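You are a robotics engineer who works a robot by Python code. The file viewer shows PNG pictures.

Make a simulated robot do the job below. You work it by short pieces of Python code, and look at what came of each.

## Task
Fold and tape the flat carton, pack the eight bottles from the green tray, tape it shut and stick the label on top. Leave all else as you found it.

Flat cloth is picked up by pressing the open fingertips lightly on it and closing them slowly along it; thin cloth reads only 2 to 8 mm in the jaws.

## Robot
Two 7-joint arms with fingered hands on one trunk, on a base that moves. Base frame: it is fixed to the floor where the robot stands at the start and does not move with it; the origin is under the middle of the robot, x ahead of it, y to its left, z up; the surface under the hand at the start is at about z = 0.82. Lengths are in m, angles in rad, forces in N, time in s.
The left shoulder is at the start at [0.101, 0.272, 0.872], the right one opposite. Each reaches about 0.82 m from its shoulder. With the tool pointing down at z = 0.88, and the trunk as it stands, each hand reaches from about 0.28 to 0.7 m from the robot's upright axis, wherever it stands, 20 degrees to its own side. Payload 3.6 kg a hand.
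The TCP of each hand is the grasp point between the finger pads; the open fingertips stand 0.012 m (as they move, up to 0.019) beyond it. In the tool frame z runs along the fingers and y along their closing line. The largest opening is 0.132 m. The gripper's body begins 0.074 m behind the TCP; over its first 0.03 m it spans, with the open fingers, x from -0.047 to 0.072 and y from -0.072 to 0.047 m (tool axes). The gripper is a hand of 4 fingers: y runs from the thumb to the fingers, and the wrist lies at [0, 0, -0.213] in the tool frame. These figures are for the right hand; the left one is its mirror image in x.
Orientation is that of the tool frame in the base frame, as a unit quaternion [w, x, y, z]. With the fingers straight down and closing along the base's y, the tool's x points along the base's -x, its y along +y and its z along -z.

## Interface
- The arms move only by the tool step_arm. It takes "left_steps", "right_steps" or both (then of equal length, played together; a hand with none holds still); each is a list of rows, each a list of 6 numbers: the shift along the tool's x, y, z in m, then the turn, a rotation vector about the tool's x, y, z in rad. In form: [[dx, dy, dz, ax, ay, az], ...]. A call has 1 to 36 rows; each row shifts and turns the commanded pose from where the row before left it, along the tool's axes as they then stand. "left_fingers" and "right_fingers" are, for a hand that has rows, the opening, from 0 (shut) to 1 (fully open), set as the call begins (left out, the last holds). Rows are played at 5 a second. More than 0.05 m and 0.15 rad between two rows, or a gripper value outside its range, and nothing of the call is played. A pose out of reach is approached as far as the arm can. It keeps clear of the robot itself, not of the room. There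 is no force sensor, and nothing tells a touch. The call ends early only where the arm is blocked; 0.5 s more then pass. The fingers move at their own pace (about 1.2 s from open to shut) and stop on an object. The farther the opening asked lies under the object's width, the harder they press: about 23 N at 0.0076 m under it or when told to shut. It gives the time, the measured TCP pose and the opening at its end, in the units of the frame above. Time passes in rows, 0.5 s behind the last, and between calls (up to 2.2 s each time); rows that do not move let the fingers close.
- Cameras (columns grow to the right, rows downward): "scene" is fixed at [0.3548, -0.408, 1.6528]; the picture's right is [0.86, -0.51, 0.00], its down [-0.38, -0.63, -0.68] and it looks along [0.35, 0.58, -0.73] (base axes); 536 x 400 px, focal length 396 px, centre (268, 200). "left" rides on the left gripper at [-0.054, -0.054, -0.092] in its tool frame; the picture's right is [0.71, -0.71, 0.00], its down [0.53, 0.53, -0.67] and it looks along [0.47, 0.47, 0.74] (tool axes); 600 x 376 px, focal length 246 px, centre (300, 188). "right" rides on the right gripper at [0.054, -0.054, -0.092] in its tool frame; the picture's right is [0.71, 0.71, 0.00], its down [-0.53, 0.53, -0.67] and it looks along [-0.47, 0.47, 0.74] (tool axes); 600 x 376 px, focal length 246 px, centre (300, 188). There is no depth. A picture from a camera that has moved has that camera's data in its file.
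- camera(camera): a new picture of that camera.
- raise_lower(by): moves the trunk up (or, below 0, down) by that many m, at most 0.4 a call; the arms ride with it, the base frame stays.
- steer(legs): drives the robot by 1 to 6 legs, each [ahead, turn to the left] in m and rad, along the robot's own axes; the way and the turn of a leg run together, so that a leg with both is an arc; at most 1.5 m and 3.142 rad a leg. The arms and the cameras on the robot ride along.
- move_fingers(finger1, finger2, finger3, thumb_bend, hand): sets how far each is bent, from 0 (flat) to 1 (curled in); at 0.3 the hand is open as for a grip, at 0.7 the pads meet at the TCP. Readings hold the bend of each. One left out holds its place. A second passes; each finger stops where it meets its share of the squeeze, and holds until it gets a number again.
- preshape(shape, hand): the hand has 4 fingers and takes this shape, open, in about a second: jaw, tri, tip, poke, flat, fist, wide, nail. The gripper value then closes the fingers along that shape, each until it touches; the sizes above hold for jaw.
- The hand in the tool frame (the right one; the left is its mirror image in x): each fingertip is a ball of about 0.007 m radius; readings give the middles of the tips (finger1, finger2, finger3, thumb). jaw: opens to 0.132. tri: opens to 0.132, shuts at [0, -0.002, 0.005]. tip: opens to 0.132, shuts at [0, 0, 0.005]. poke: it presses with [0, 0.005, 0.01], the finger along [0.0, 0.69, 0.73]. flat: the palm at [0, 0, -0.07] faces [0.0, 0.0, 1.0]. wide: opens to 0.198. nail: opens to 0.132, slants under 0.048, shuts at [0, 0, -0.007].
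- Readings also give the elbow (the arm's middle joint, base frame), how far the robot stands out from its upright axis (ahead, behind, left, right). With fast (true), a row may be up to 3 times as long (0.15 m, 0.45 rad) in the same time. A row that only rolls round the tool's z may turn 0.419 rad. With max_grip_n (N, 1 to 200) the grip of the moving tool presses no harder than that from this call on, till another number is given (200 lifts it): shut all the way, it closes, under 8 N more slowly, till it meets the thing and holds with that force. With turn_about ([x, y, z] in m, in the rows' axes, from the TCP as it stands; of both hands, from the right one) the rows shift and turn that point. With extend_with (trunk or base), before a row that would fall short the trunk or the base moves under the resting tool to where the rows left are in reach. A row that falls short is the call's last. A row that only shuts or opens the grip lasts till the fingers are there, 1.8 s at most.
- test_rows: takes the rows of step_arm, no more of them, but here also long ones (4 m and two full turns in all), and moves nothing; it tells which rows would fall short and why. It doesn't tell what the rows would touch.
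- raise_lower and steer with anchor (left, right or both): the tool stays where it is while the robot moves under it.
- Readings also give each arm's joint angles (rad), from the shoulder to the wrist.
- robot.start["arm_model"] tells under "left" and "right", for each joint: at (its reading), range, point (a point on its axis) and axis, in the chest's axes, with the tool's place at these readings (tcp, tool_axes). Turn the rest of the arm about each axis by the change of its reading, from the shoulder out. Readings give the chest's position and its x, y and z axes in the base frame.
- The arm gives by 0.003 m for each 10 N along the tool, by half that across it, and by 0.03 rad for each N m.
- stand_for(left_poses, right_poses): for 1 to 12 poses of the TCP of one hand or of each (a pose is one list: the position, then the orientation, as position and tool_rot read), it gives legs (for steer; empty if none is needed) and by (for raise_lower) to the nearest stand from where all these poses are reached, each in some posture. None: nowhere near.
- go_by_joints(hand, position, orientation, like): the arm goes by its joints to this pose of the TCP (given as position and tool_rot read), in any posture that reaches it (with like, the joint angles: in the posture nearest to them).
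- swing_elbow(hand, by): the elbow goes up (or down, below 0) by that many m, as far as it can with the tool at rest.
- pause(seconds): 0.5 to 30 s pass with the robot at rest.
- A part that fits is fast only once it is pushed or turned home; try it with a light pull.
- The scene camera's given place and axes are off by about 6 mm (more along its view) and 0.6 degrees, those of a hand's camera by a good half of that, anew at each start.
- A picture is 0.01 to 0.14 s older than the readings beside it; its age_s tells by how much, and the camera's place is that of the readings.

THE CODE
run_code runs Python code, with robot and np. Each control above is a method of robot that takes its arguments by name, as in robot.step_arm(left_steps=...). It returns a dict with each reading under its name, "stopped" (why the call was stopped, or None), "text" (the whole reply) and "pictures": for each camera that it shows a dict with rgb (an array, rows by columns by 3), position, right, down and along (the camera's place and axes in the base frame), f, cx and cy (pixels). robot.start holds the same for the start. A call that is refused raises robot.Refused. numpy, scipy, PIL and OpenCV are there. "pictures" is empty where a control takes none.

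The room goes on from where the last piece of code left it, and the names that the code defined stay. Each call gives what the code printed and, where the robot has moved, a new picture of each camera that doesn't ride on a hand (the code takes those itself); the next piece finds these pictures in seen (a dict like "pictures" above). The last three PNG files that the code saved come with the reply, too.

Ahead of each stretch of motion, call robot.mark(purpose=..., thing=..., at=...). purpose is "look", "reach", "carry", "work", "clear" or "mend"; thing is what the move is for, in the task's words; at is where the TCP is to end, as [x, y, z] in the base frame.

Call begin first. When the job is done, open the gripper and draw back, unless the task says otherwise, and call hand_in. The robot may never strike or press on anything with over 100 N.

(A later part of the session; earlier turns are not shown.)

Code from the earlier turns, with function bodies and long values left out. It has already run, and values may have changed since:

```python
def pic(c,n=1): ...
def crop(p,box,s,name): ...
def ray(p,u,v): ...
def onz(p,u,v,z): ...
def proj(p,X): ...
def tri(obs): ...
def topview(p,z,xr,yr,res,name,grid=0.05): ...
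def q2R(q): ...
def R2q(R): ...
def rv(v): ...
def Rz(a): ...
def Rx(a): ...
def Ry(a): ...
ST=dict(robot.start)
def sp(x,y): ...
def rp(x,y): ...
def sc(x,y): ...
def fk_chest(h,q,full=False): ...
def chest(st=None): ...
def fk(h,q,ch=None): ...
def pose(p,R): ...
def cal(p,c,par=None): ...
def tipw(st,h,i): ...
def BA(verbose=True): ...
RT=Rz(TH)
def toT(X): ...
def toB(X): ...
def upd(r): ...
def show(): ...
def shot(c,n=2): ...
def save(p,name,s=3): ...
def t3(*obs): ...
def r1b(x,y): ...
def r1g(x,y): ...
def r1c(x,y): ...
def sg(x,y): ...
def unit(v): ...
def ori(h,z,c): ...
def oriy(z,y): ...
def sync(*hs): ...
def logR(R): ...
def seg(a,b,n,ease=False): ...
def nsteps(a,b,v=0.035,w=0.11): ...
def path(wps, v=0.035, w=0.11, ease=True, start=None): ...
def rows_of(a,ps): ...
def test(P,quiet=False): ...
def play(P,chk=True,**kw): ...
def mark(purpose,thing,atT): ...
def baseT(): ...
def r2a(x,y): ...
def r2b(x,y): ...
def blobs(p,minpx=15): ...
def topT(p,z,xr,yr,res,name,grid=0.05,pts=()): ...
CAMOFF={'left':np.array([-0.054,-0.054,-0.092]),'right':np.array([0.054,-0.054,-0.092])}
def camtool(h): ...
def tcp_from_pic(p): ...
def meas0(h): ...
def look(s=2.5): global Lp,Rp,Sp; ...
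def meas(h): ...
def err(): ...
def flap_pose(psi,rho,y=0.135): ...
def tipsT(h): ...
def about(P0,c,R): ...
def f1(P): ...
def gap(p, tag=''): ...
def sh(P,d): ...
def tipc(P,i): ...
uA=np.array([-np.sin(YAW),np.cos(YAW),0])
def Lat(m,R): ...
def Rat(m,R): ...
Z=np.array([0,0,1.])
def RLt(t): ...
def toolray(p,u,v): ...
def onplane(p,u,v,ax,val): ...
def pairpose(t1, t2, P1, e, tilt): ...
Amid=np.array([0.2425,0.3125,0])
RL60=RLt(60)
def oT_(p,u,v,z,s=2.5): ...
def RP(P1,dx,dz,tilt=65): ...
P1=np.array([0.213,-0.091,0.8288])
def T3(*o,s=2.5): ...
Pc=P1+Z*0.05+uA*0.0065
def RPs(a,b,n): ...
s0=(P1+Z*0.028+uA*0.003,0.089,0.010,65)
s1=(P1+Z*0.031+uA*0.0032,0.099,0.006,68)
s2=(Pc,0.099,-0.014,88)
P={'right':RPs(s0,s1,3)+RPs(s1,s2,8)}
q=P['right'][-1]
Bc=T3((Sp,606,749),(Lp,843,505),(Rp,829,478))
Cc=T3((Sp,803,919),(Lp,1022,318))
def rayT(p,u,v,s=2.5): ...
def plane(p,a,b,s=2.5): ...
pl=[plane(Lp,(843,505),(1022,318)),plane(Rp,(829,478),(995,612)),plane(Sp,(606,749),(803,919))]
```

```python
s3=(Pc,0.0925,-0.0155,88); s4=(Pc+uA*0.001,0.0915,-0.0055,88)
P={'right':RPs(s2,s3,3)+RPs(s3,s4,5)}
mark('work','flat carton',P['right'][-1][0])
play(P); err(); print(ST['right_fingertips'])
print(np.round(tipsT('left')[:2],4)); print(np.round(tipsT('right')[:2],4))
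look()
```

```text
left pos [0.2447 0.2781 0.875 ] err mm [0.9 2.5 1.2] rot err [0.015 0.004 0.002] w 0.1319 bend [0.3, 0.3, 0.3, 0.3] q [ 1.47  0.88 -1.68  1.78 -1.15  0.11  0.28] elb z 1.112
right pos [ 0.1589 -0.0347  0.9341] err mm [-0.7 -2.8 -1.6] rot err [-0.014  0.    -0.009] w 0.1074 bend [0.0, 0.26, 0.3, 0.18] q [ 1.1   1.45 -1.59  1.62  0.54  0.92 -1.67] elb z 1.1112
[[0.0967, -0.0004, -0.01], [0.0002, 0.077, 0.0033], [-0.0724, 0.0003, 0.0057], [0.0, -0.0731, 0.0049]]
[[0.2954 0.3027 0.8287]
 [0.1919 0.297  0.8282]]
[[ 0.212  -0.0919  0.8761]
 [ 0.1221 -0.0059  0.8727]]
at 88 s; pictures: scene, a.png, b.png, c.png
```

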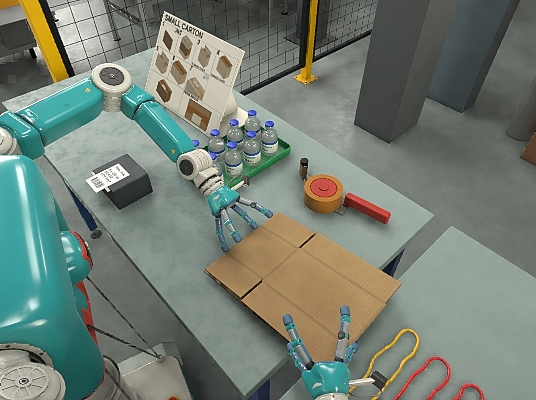

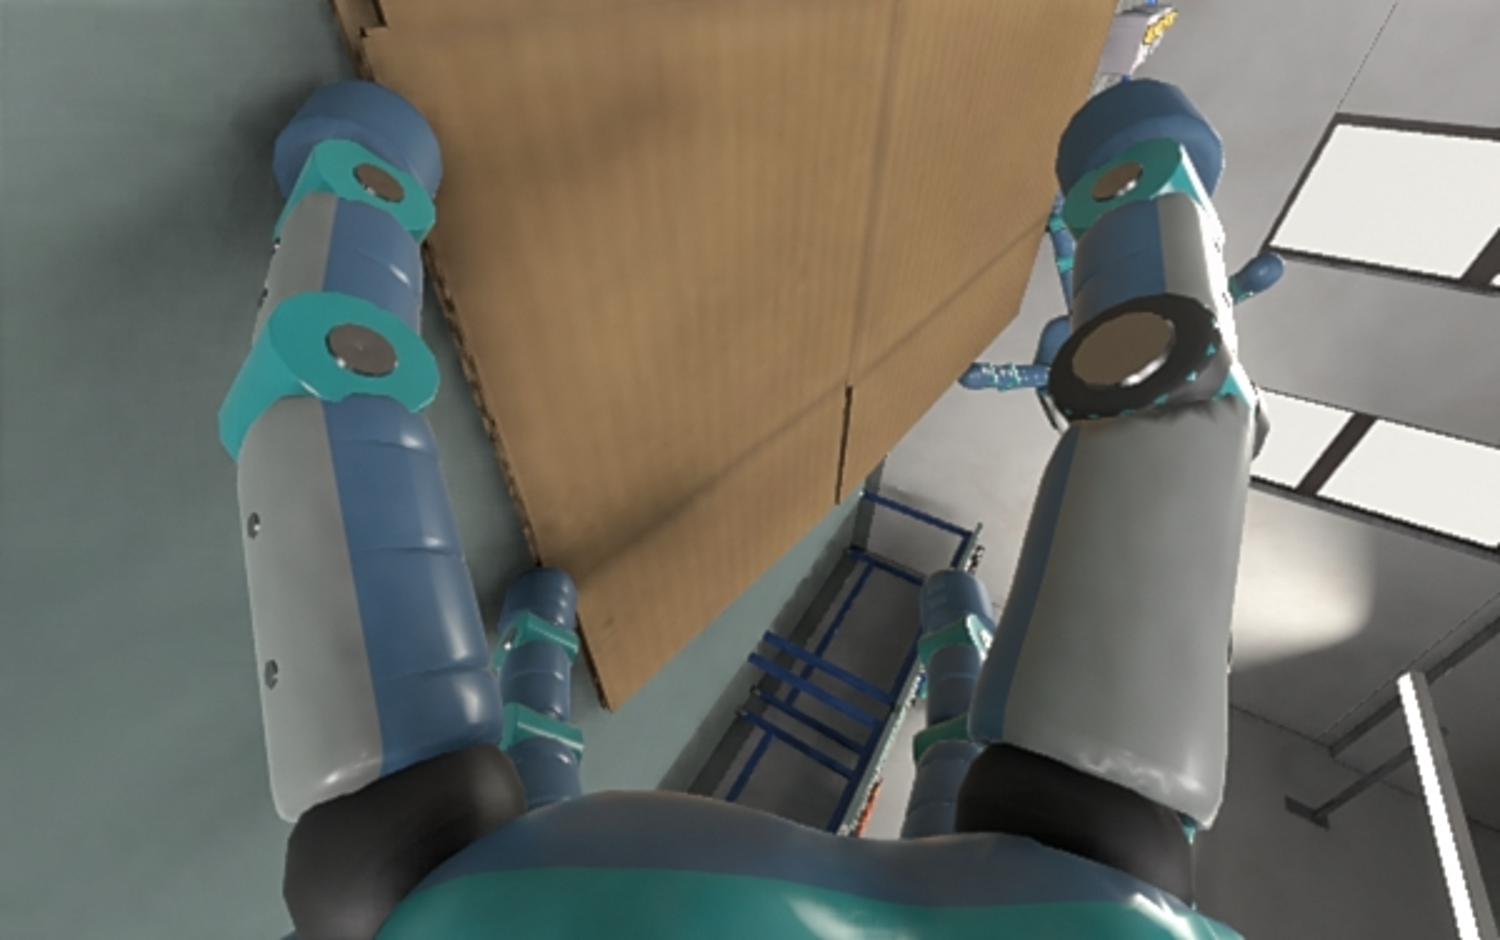

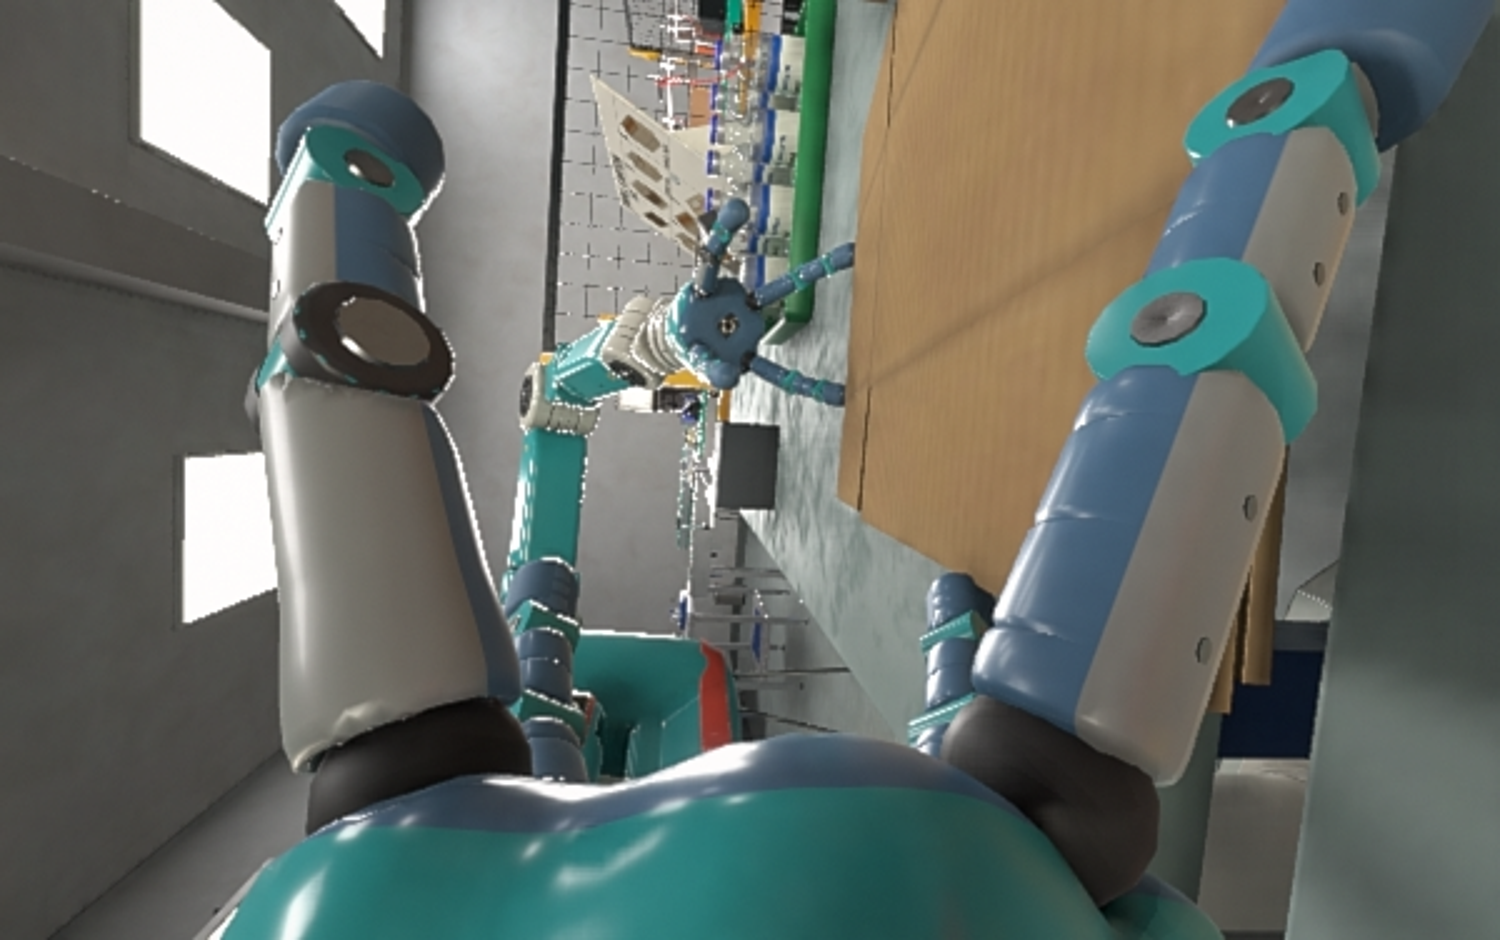

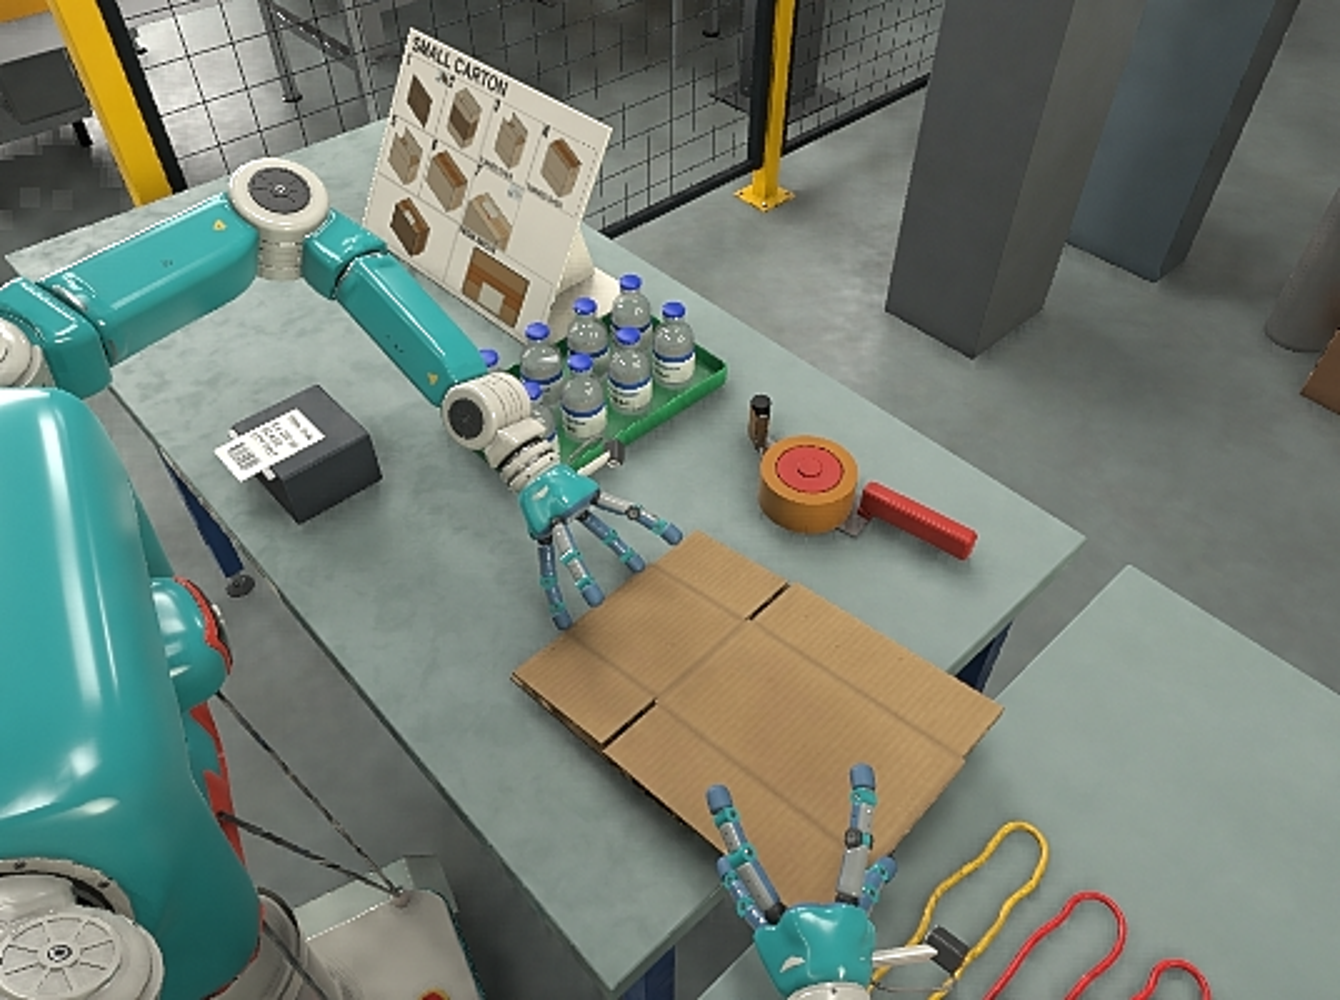

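```python
print(T3((Sp,607,750),(Lp,841,502),(Rp,862,520)))
pl=[plane(Lp,(841,502),(1019,314)),plane(Rp,(862,520),(940,565)),plane(Sp,(607,750),(715,845))]
for y in (-0.006,0.05):
    A_=np.array([p[0][[0,2]] for p in pl]); b_=np.array([p[1]-p[0][1]*y for p in pl]); x=np.linalg.lstsq(A_,b_,rcond=None)[0]; print(y,x,A_@x-b_)
tt=tipsT('right')[1]; print([round(p[0]@tt-p[1],4) for p in pl],[np.round(p[0],2) for p in pl])
print(T3((Lp,1019,314),(Rp,1215,714)))
crop(Lp,(370,70,450,170),10,'a.png'); crop(Rp,(340,190,540,300),7,'b.png'); crop(Sp,(250,300,370,400),8,'c.png')
```

```text
(array([0.1207, 0.1484, 0.8513]), [[-0.6, 0.6], [0.7, 0.0], [0.2, -1.4]])
-0.006 [0.1271 0.8698] [ 0.0005 -0.0008  0.0005]
0.05 [0.125  0.8634] [ 0.0008 -0.0011  0.0007]
[np.float64(0.0053), np.float64(0.005), np.float64(0.0041)] [array([-0.42,  0.09,  0.9 ]), array([-0.9 ,  0.01,  0.44]), array([-0.94, -0.07, -0.34])]
(array([ 0.132 , -0.0872,  0.88  ]), [[0.1, 0.2], [1.2, -0.9]])
at 88 s; pictures: a.png, b.png, c.png
```

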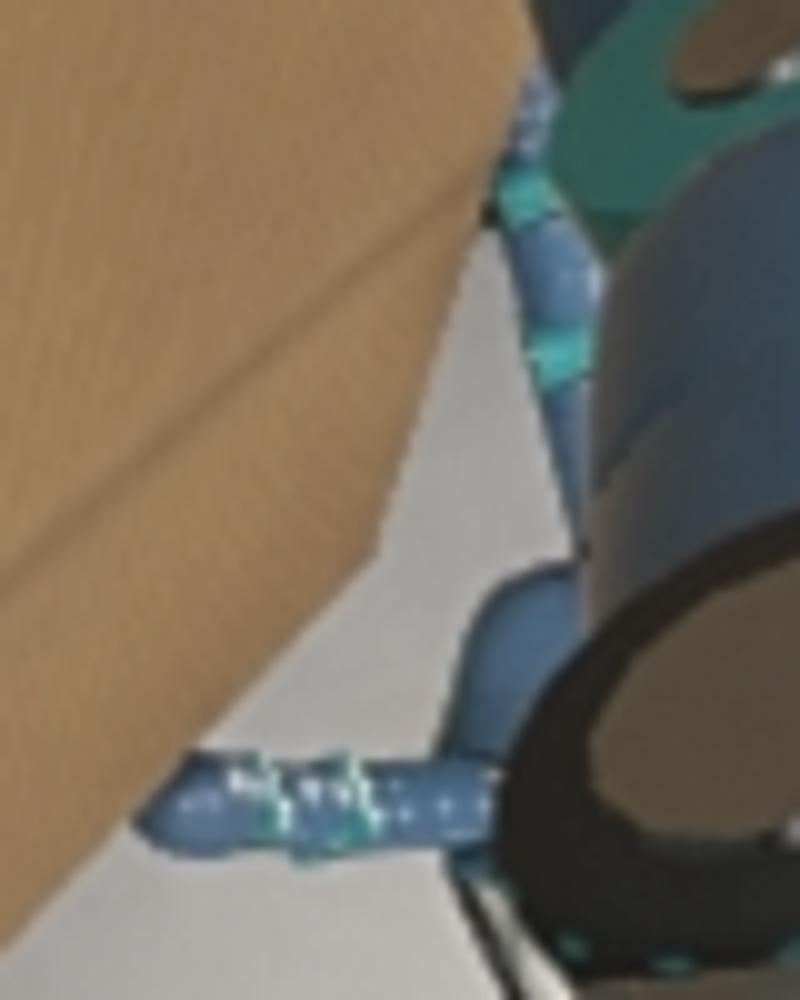

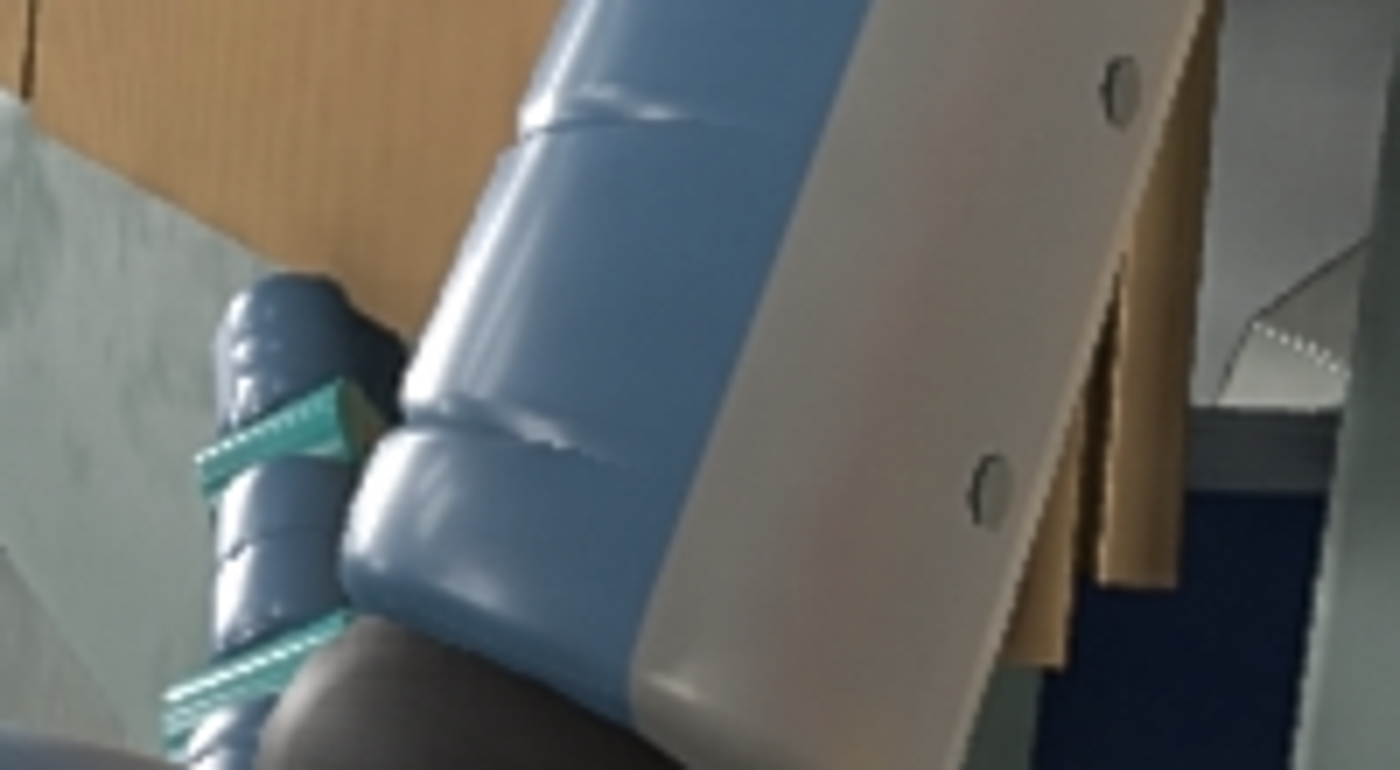

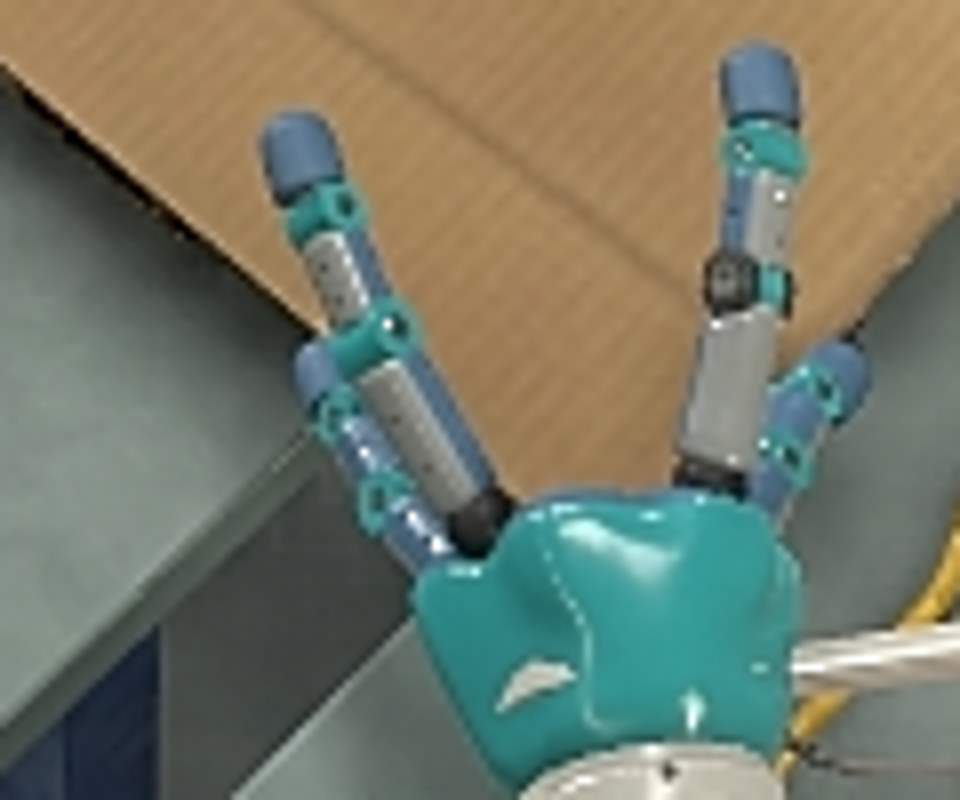

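```python
Pc=Pc+uA*0.001
s5=(Pc,0.0955,-0.007,88); s6=(Pc,0.0955,-0.0175,88); s7=(Pc,0.0905,-0.0175,88); s8=(Pc,0.085,-0.0085,88)
Rr=RPs(s4,s5,1)+RPs(s5,s6,3)+RPs(s6,s7,2)+RPs(s7,s8,6)
LA=Lat(Amid-uA*0.0175+Z*0.8268,RL60)
P={'right':Rr,'left':[LA]*len(Rr)}
mark('mend','flat carton',Rr[-1][0])
play(P); err(); print(ST['right_fingertips'])
print(np.round(tipsT('left')[:2],4)); print(np.round(tipsT('right')[:2],4))
look()
```

```text
left pos [0.244  0.2747 0.8762] err mm [0.1 1.1 2.4] rot err [0.018 0.004 0.002] w 0.1319 bend [0.3, 0.3, 0.3, 0.3] q [ 1.46  0.86 -1.68  1.76 -1.15  0.11  0.27] elb z 1.1147
right pos [ 0.1628 -0.0297  0.9335] err mm [ 0.2 -2.7 -0.3] rot err [-0.014 -0.002 -0.004] w 0.1076 bend [0.0, 0.24, 0.3, 0.17] q [ 1.06  1.45 -1.56  1.68  0.61  0.83 -1.78] elb z 1.1155
[[0.0977, -0.0002, -0.0105], [-0.0002, 0.0789, 0.0031], [-0.0724, 0.0003, 0.0057], [0.0, -0.0731, 0.0049]]
[[0.2948 0.2994 0.83  ]
 [0.1913 0.2937 0.8295]]
[[ 0.213  -0.0925  0.877 ]
 [ 0.1282  0.0012  0.8697]]
at 91 s; pictures: scene, a.png, b.png, c.png
```

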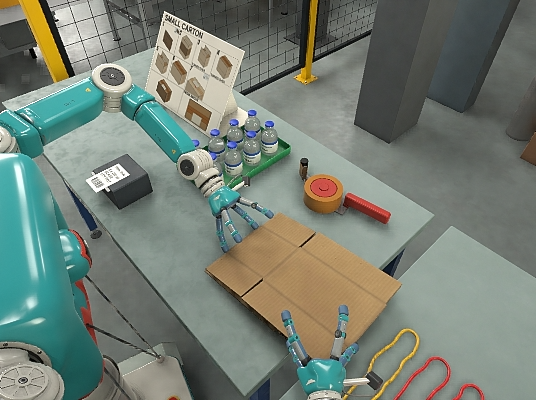

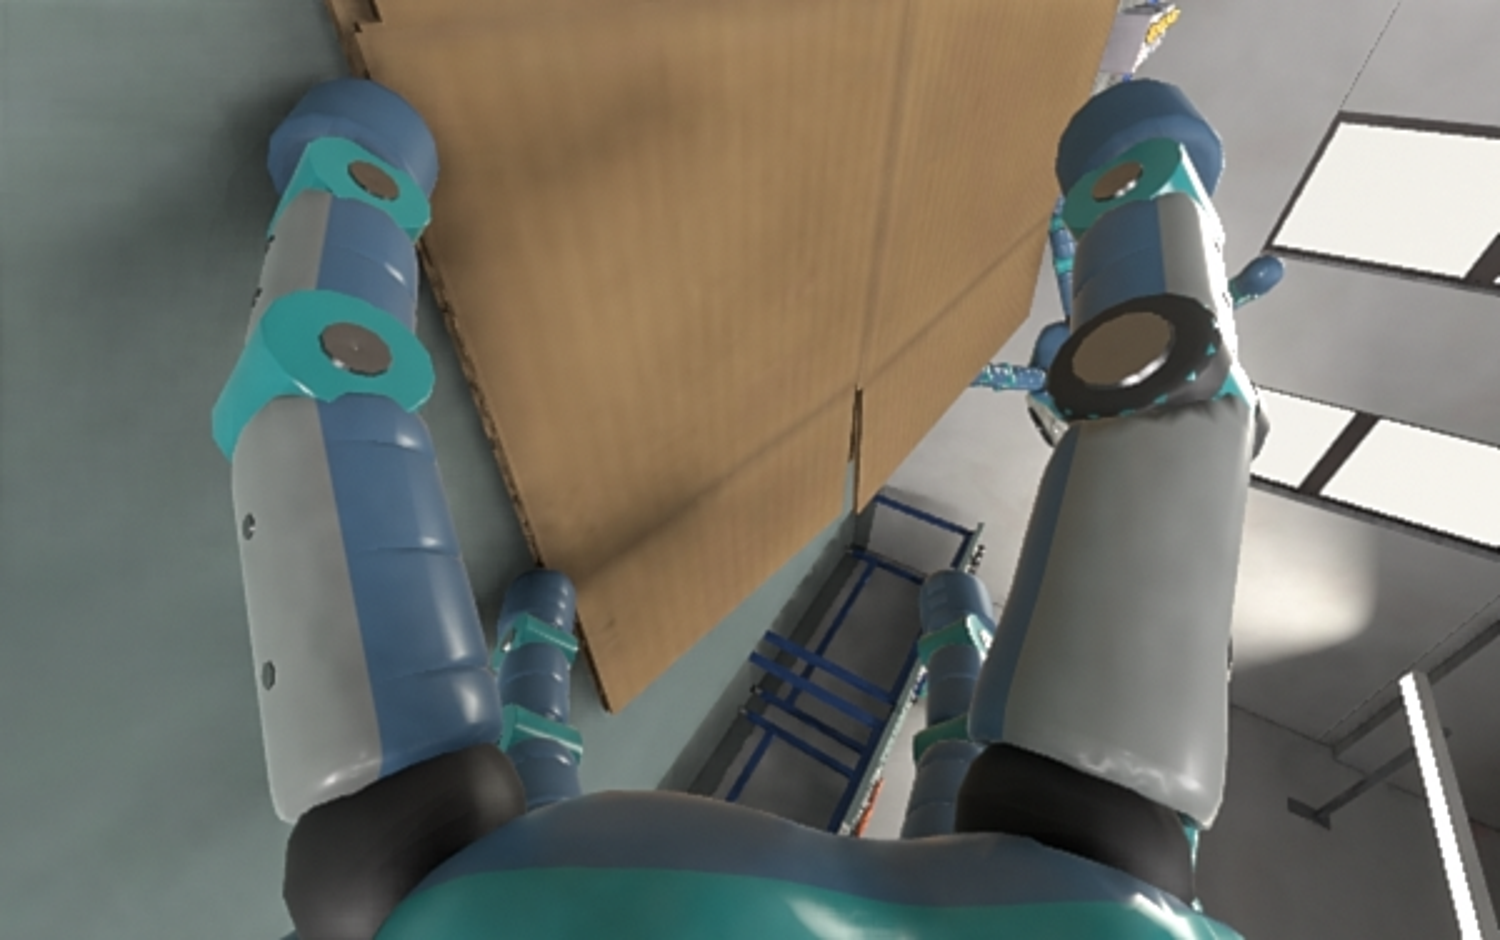

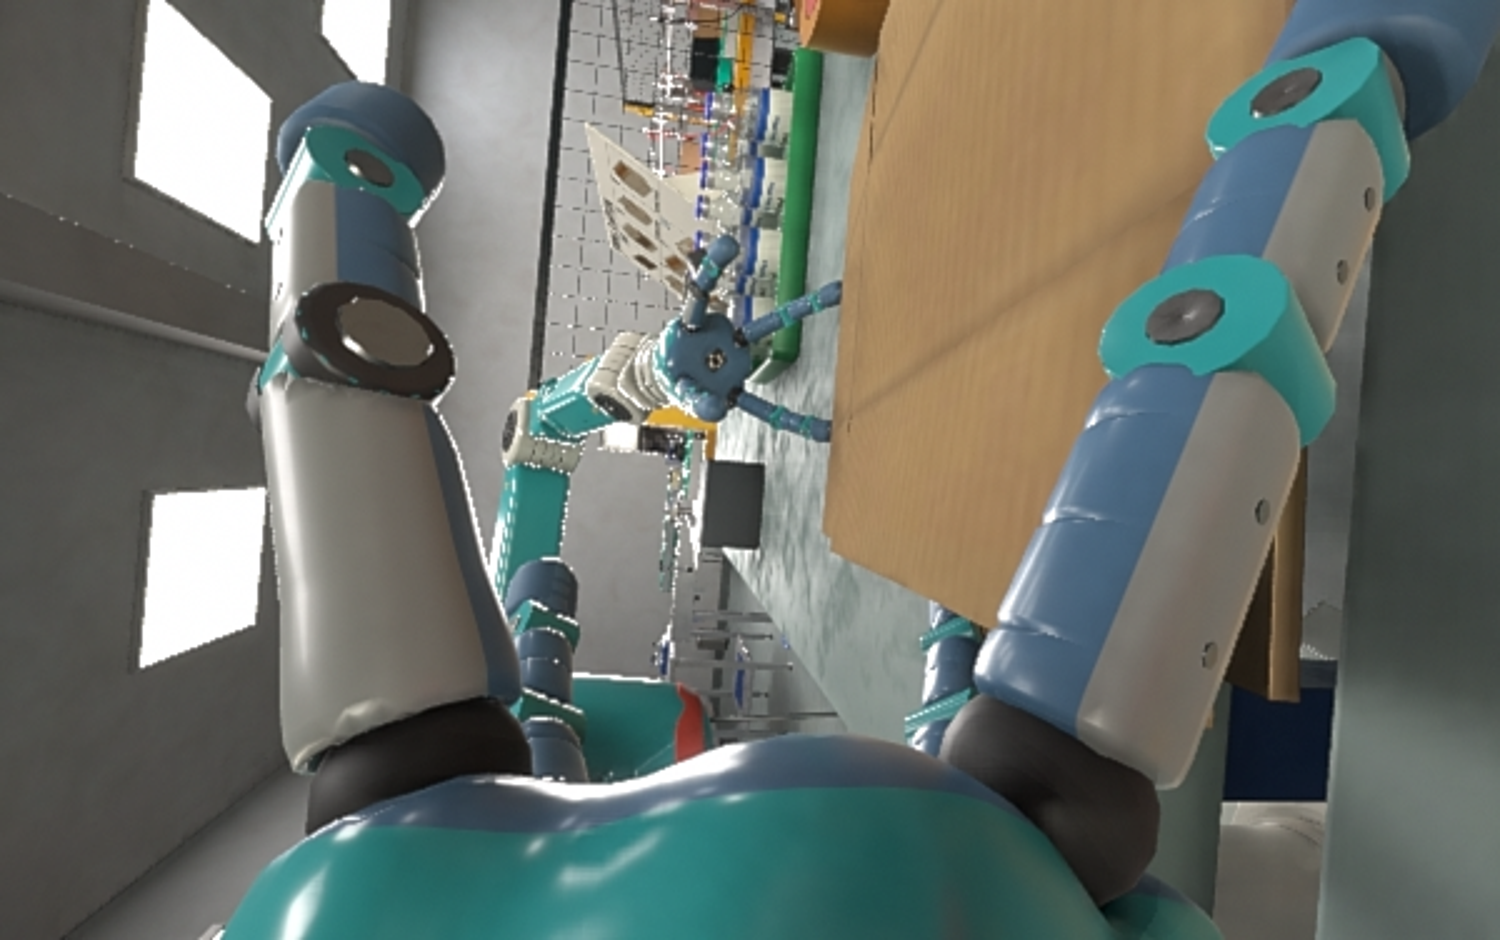

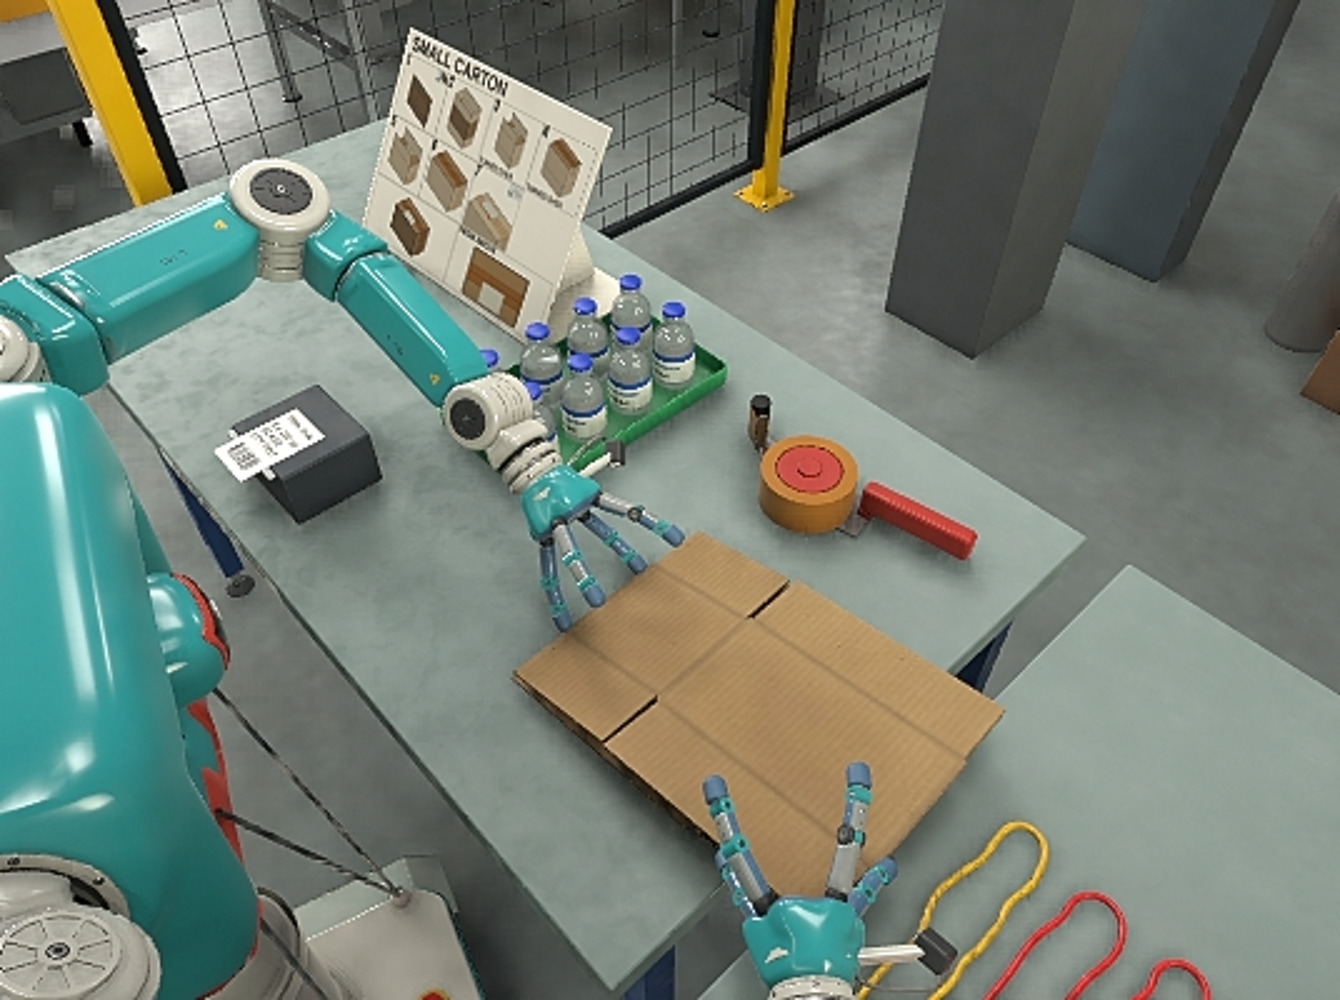

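```python
s9=(Pc,0.081,-0.0075,88); s10=(Pc,0.078,-0.001,88)
Rr=RPs(s8,s9,2)+RPs(s9,s10,4)
LA=Lat(Amid-uA*0.017+Z*0.8252,RL60)
P={'right':Rr,'left':[LA]*len(Rr)}
mark('work','flat carton',Rr[-1][0])
play(P); err(); print(ST['right_fingertips'])
print(np.round(tipsT('left')[:2],4)); print(np.round(tipsT('right')[:2],4))
look()
```

```text
left pos [0.2444 0.2752 0.8764] err mm [0.5 1.1 4.1] rot err [ 0.017  0.005 -0.001] w 0.1315 bend [0.3, 0.3, 0.3, 0.3] q [ 1.45  0.87 -1.67  1.76 -1.15  0.12  0.27] elb z 1.1104
right pos [ 0.1704 -0.0289  0.939 ] err mm [ 0.9 -2.9  0.6] rot err [-0.018 -0.005 -0.006] w 0.108 bend [0.0, 0.18, 0.3, 0.15] q [ 1.03  1.47 -1.52  1.74  0.71  0.73 -1.81] elb z 1.1128
[[0.0977, -0.0002, -0.0105], [-0.0005, 0.0846, -0.0018], [-0.0724, 0.0003, 0.0057], [0.0, -0.0731, 0.0049]]
[[0.2945 0.2994 0.8305]
 [0.1934 0.2952 0.8297]]
[[ 0.2133 -0.0929  0.8781]
 [ 0.1298  0.0067  0.8738]]
at 93 s; pictures: scene, a.png, b.png, c.png
```

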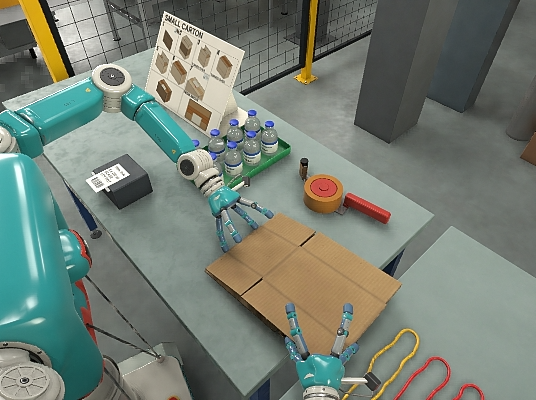

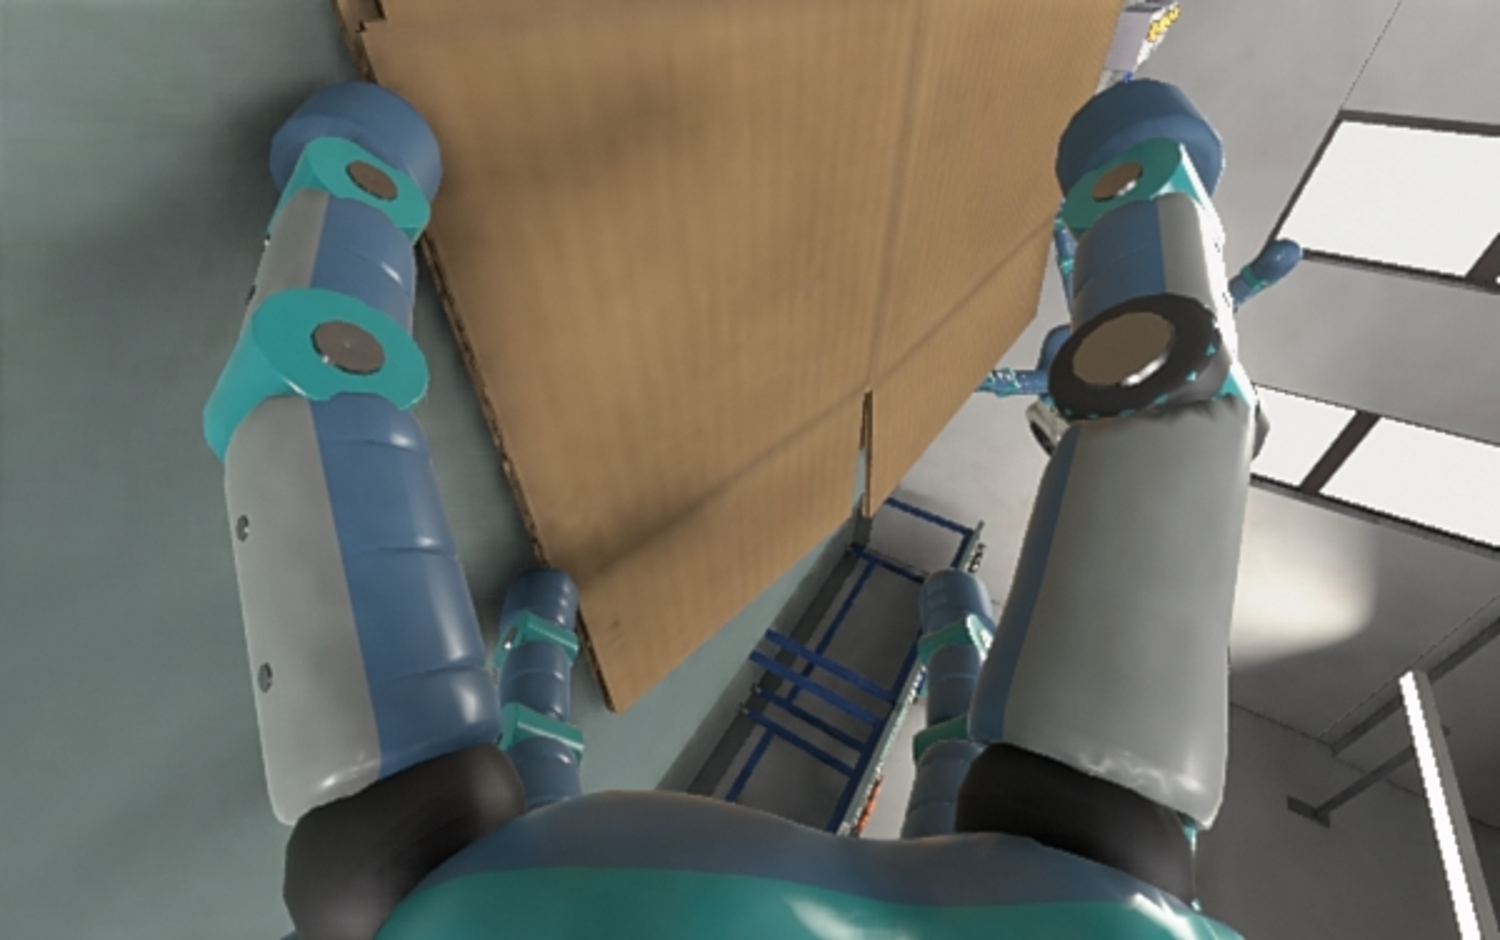

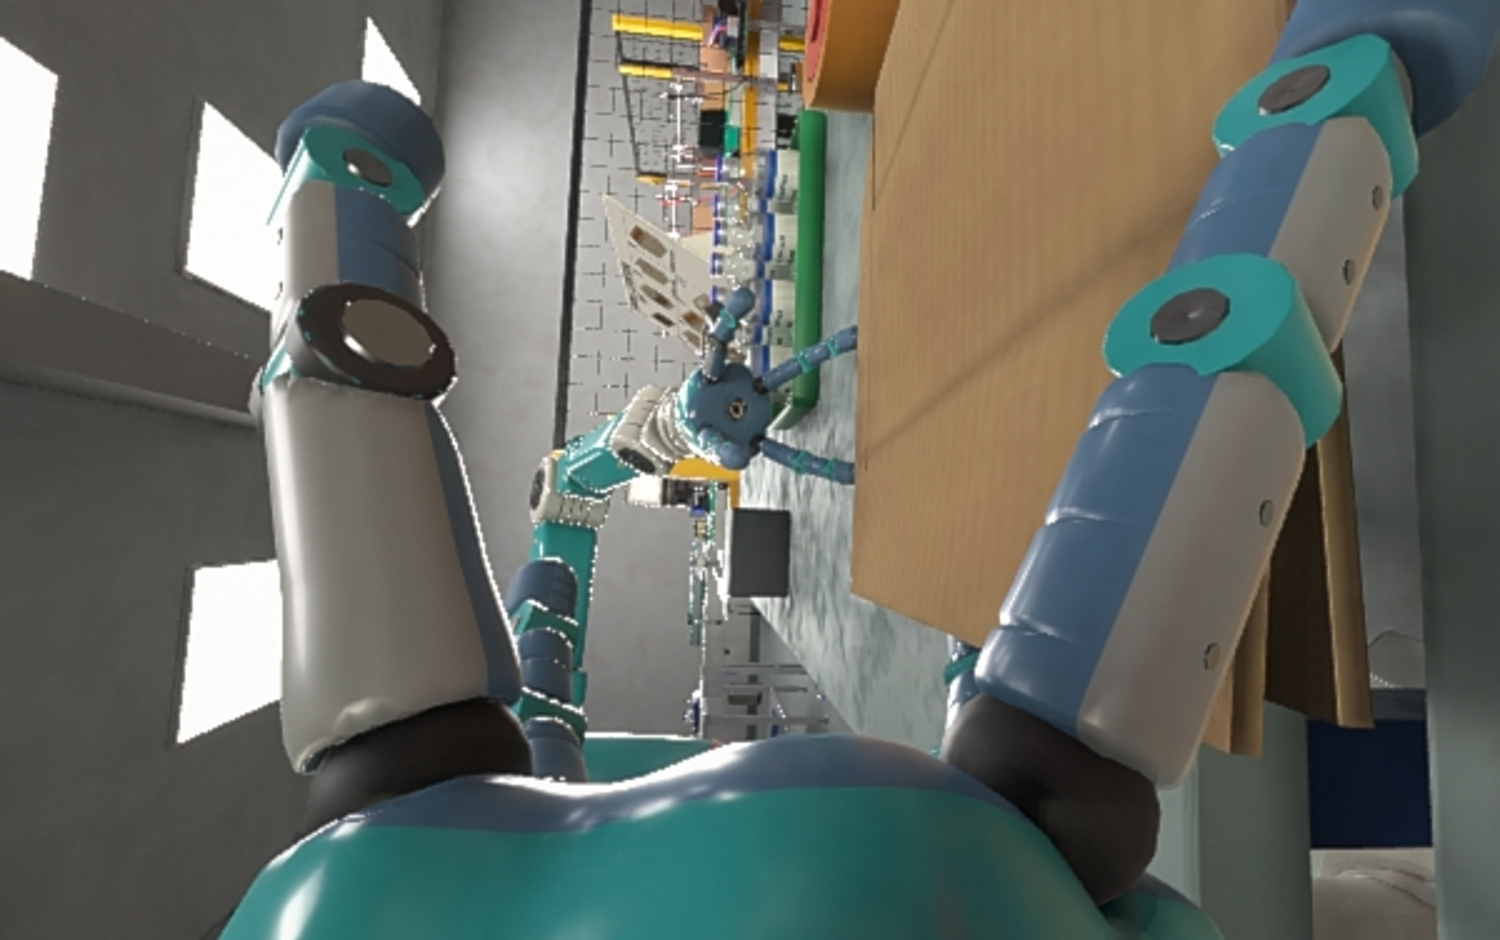

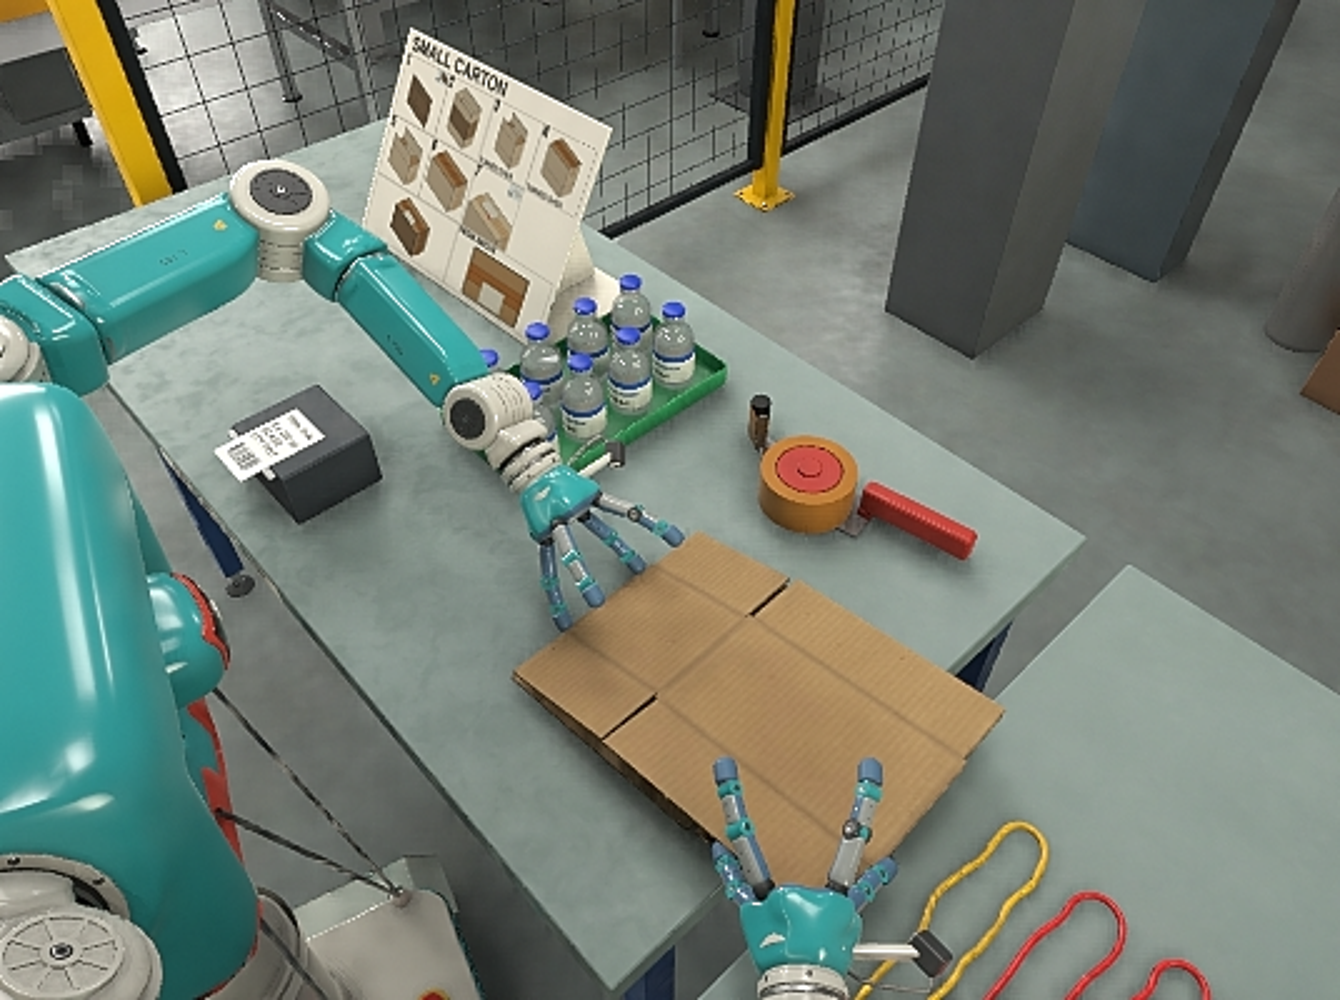

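```python
print('slot in',T3((Sp,656,696),(Lp,869,391)))
print('BC corner',T3((Sp,606,740),(Lp,871,515),(Rp,853,592)))
print('AB corner',T3((Sp,602,736),(Lp,855,512)))
print('C corner',T3((Lp,1037,315),(Rp,1228,752)))
crop(Sp,(195,255,315,375),9,'a.png'); crop(Lp,(320,120,440,240),8,'b.png')
```

```text
slot in (array([0.1895, 0.1567, 0.8587]), [[0.1, -0.0], [-0.1, 0.2]])
BC corner (array([0.1227, 0.1495, 0.8673]), [[-0.2, 0.1], [-0.0, -0.4], [-0.2, -0.1]])
AB corner (array([0.1256, 0.1567, 0.8618]), [[0.4, 0.0], [-0.3, 0.8]])
C corner (array([ 0.1343, -0.0859,  0.8918]), [[0.1, 0.3], [1.5, -1.3]])
at 93 s; pictures: a.png, b.png
```

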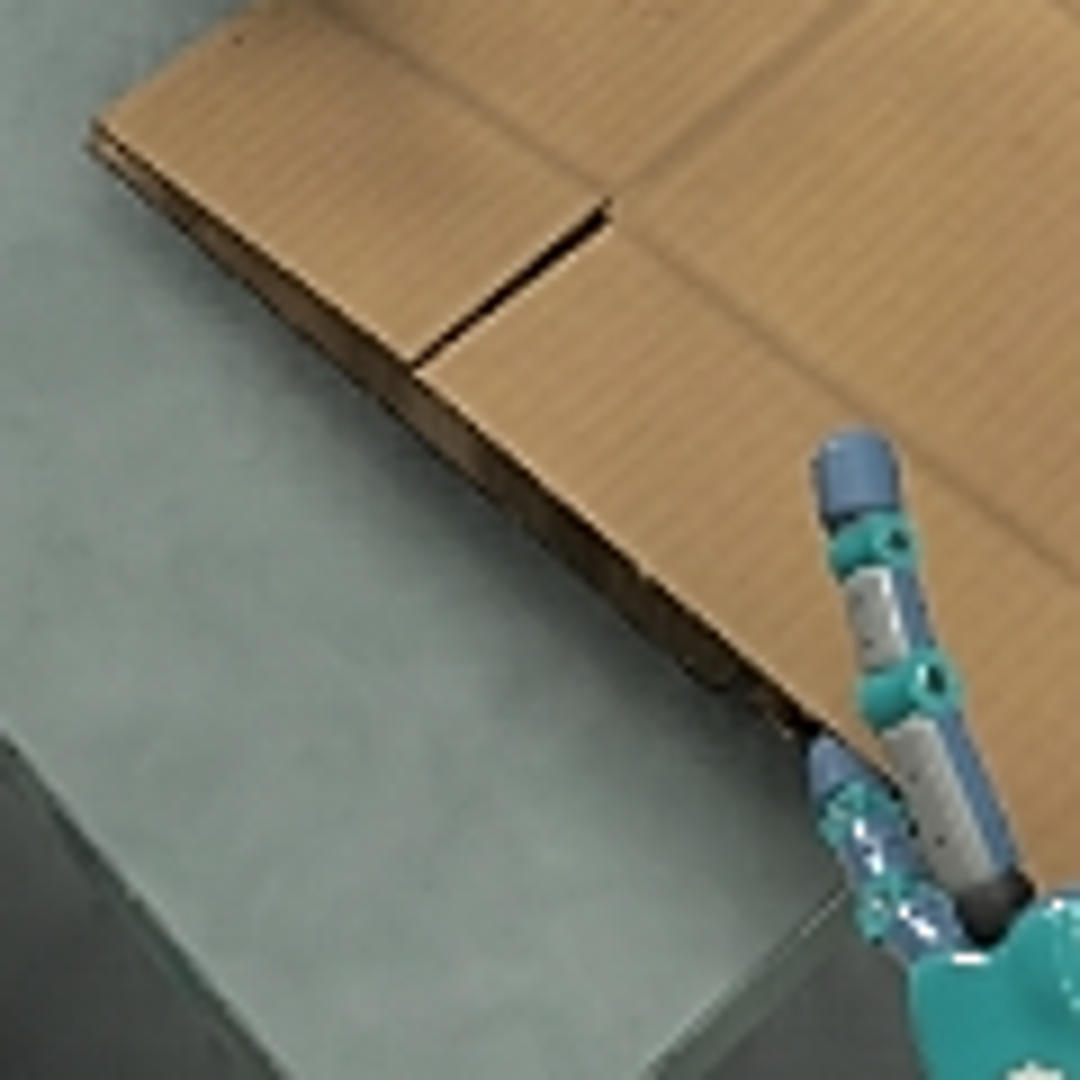

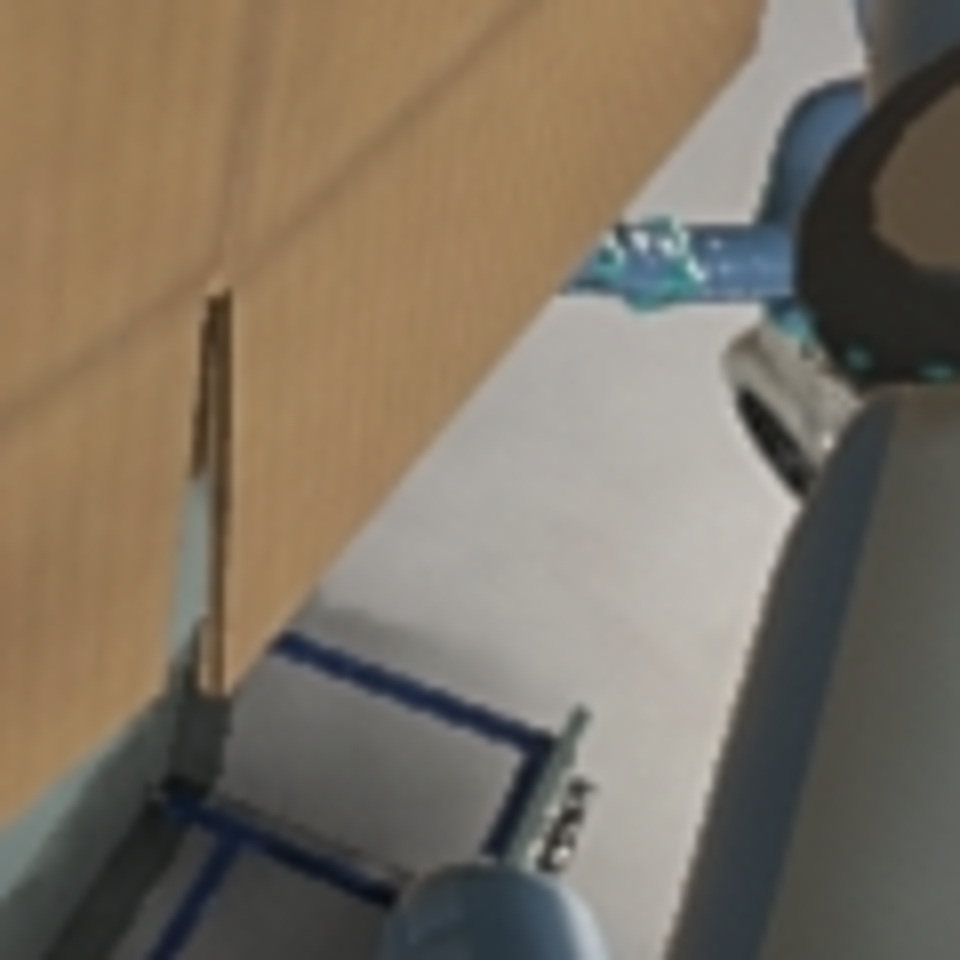

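```python
s11=(Pc+uA*0.006+Z*0.004,0.079,0.0035,88)
Rr=RPs(s10,s11,5)
play({'right':Rr}); err(); print(ST['right_fingertips'])
print(np.round(tipsT('left')[:2],4)); print(np.round(tipsT('right')[:2],4))
look()
```

```text
left pos [0.2445 0.2761 0.8759] err mm [0.6 2.  3.7] rot err [0.018 0.004 0.   ] w 0.1315 bend [0.3, 0.3, 0.3, 0.3] q [ 1.46  0.87 -1.68  1.76 -1.15  0.11  0.27] elb z 1.1131
right pos [ 0.1696 -0.0261  0.9447] err mm [-0.3 -3.9 -0.2] rot err [-0.027 -0.013 -0.011] w 0.1092 bend [0.0, 0.18, 0.3, 0.14] q [ 1.05  1.48 -1.52  1.75  0.7   0.73 -1.77] elb z 1.115
[[0.0983, 0.0001, -0.0124], [-0.0005, 0.0846, -0.0018], [-0.0724, 0.0003, 0.0057], [0.0, -0.0731, 0.0049]]
[[0.2948 0.3013 0.8287]
 [0.1915 0.2961 0.8294]]
[[ 0.2106 -0.0903  0.8814]
 [ 0.1278  0.0105  0.8809]]
at 94 s; pictures: scene, a.png, b.png, c.png
```

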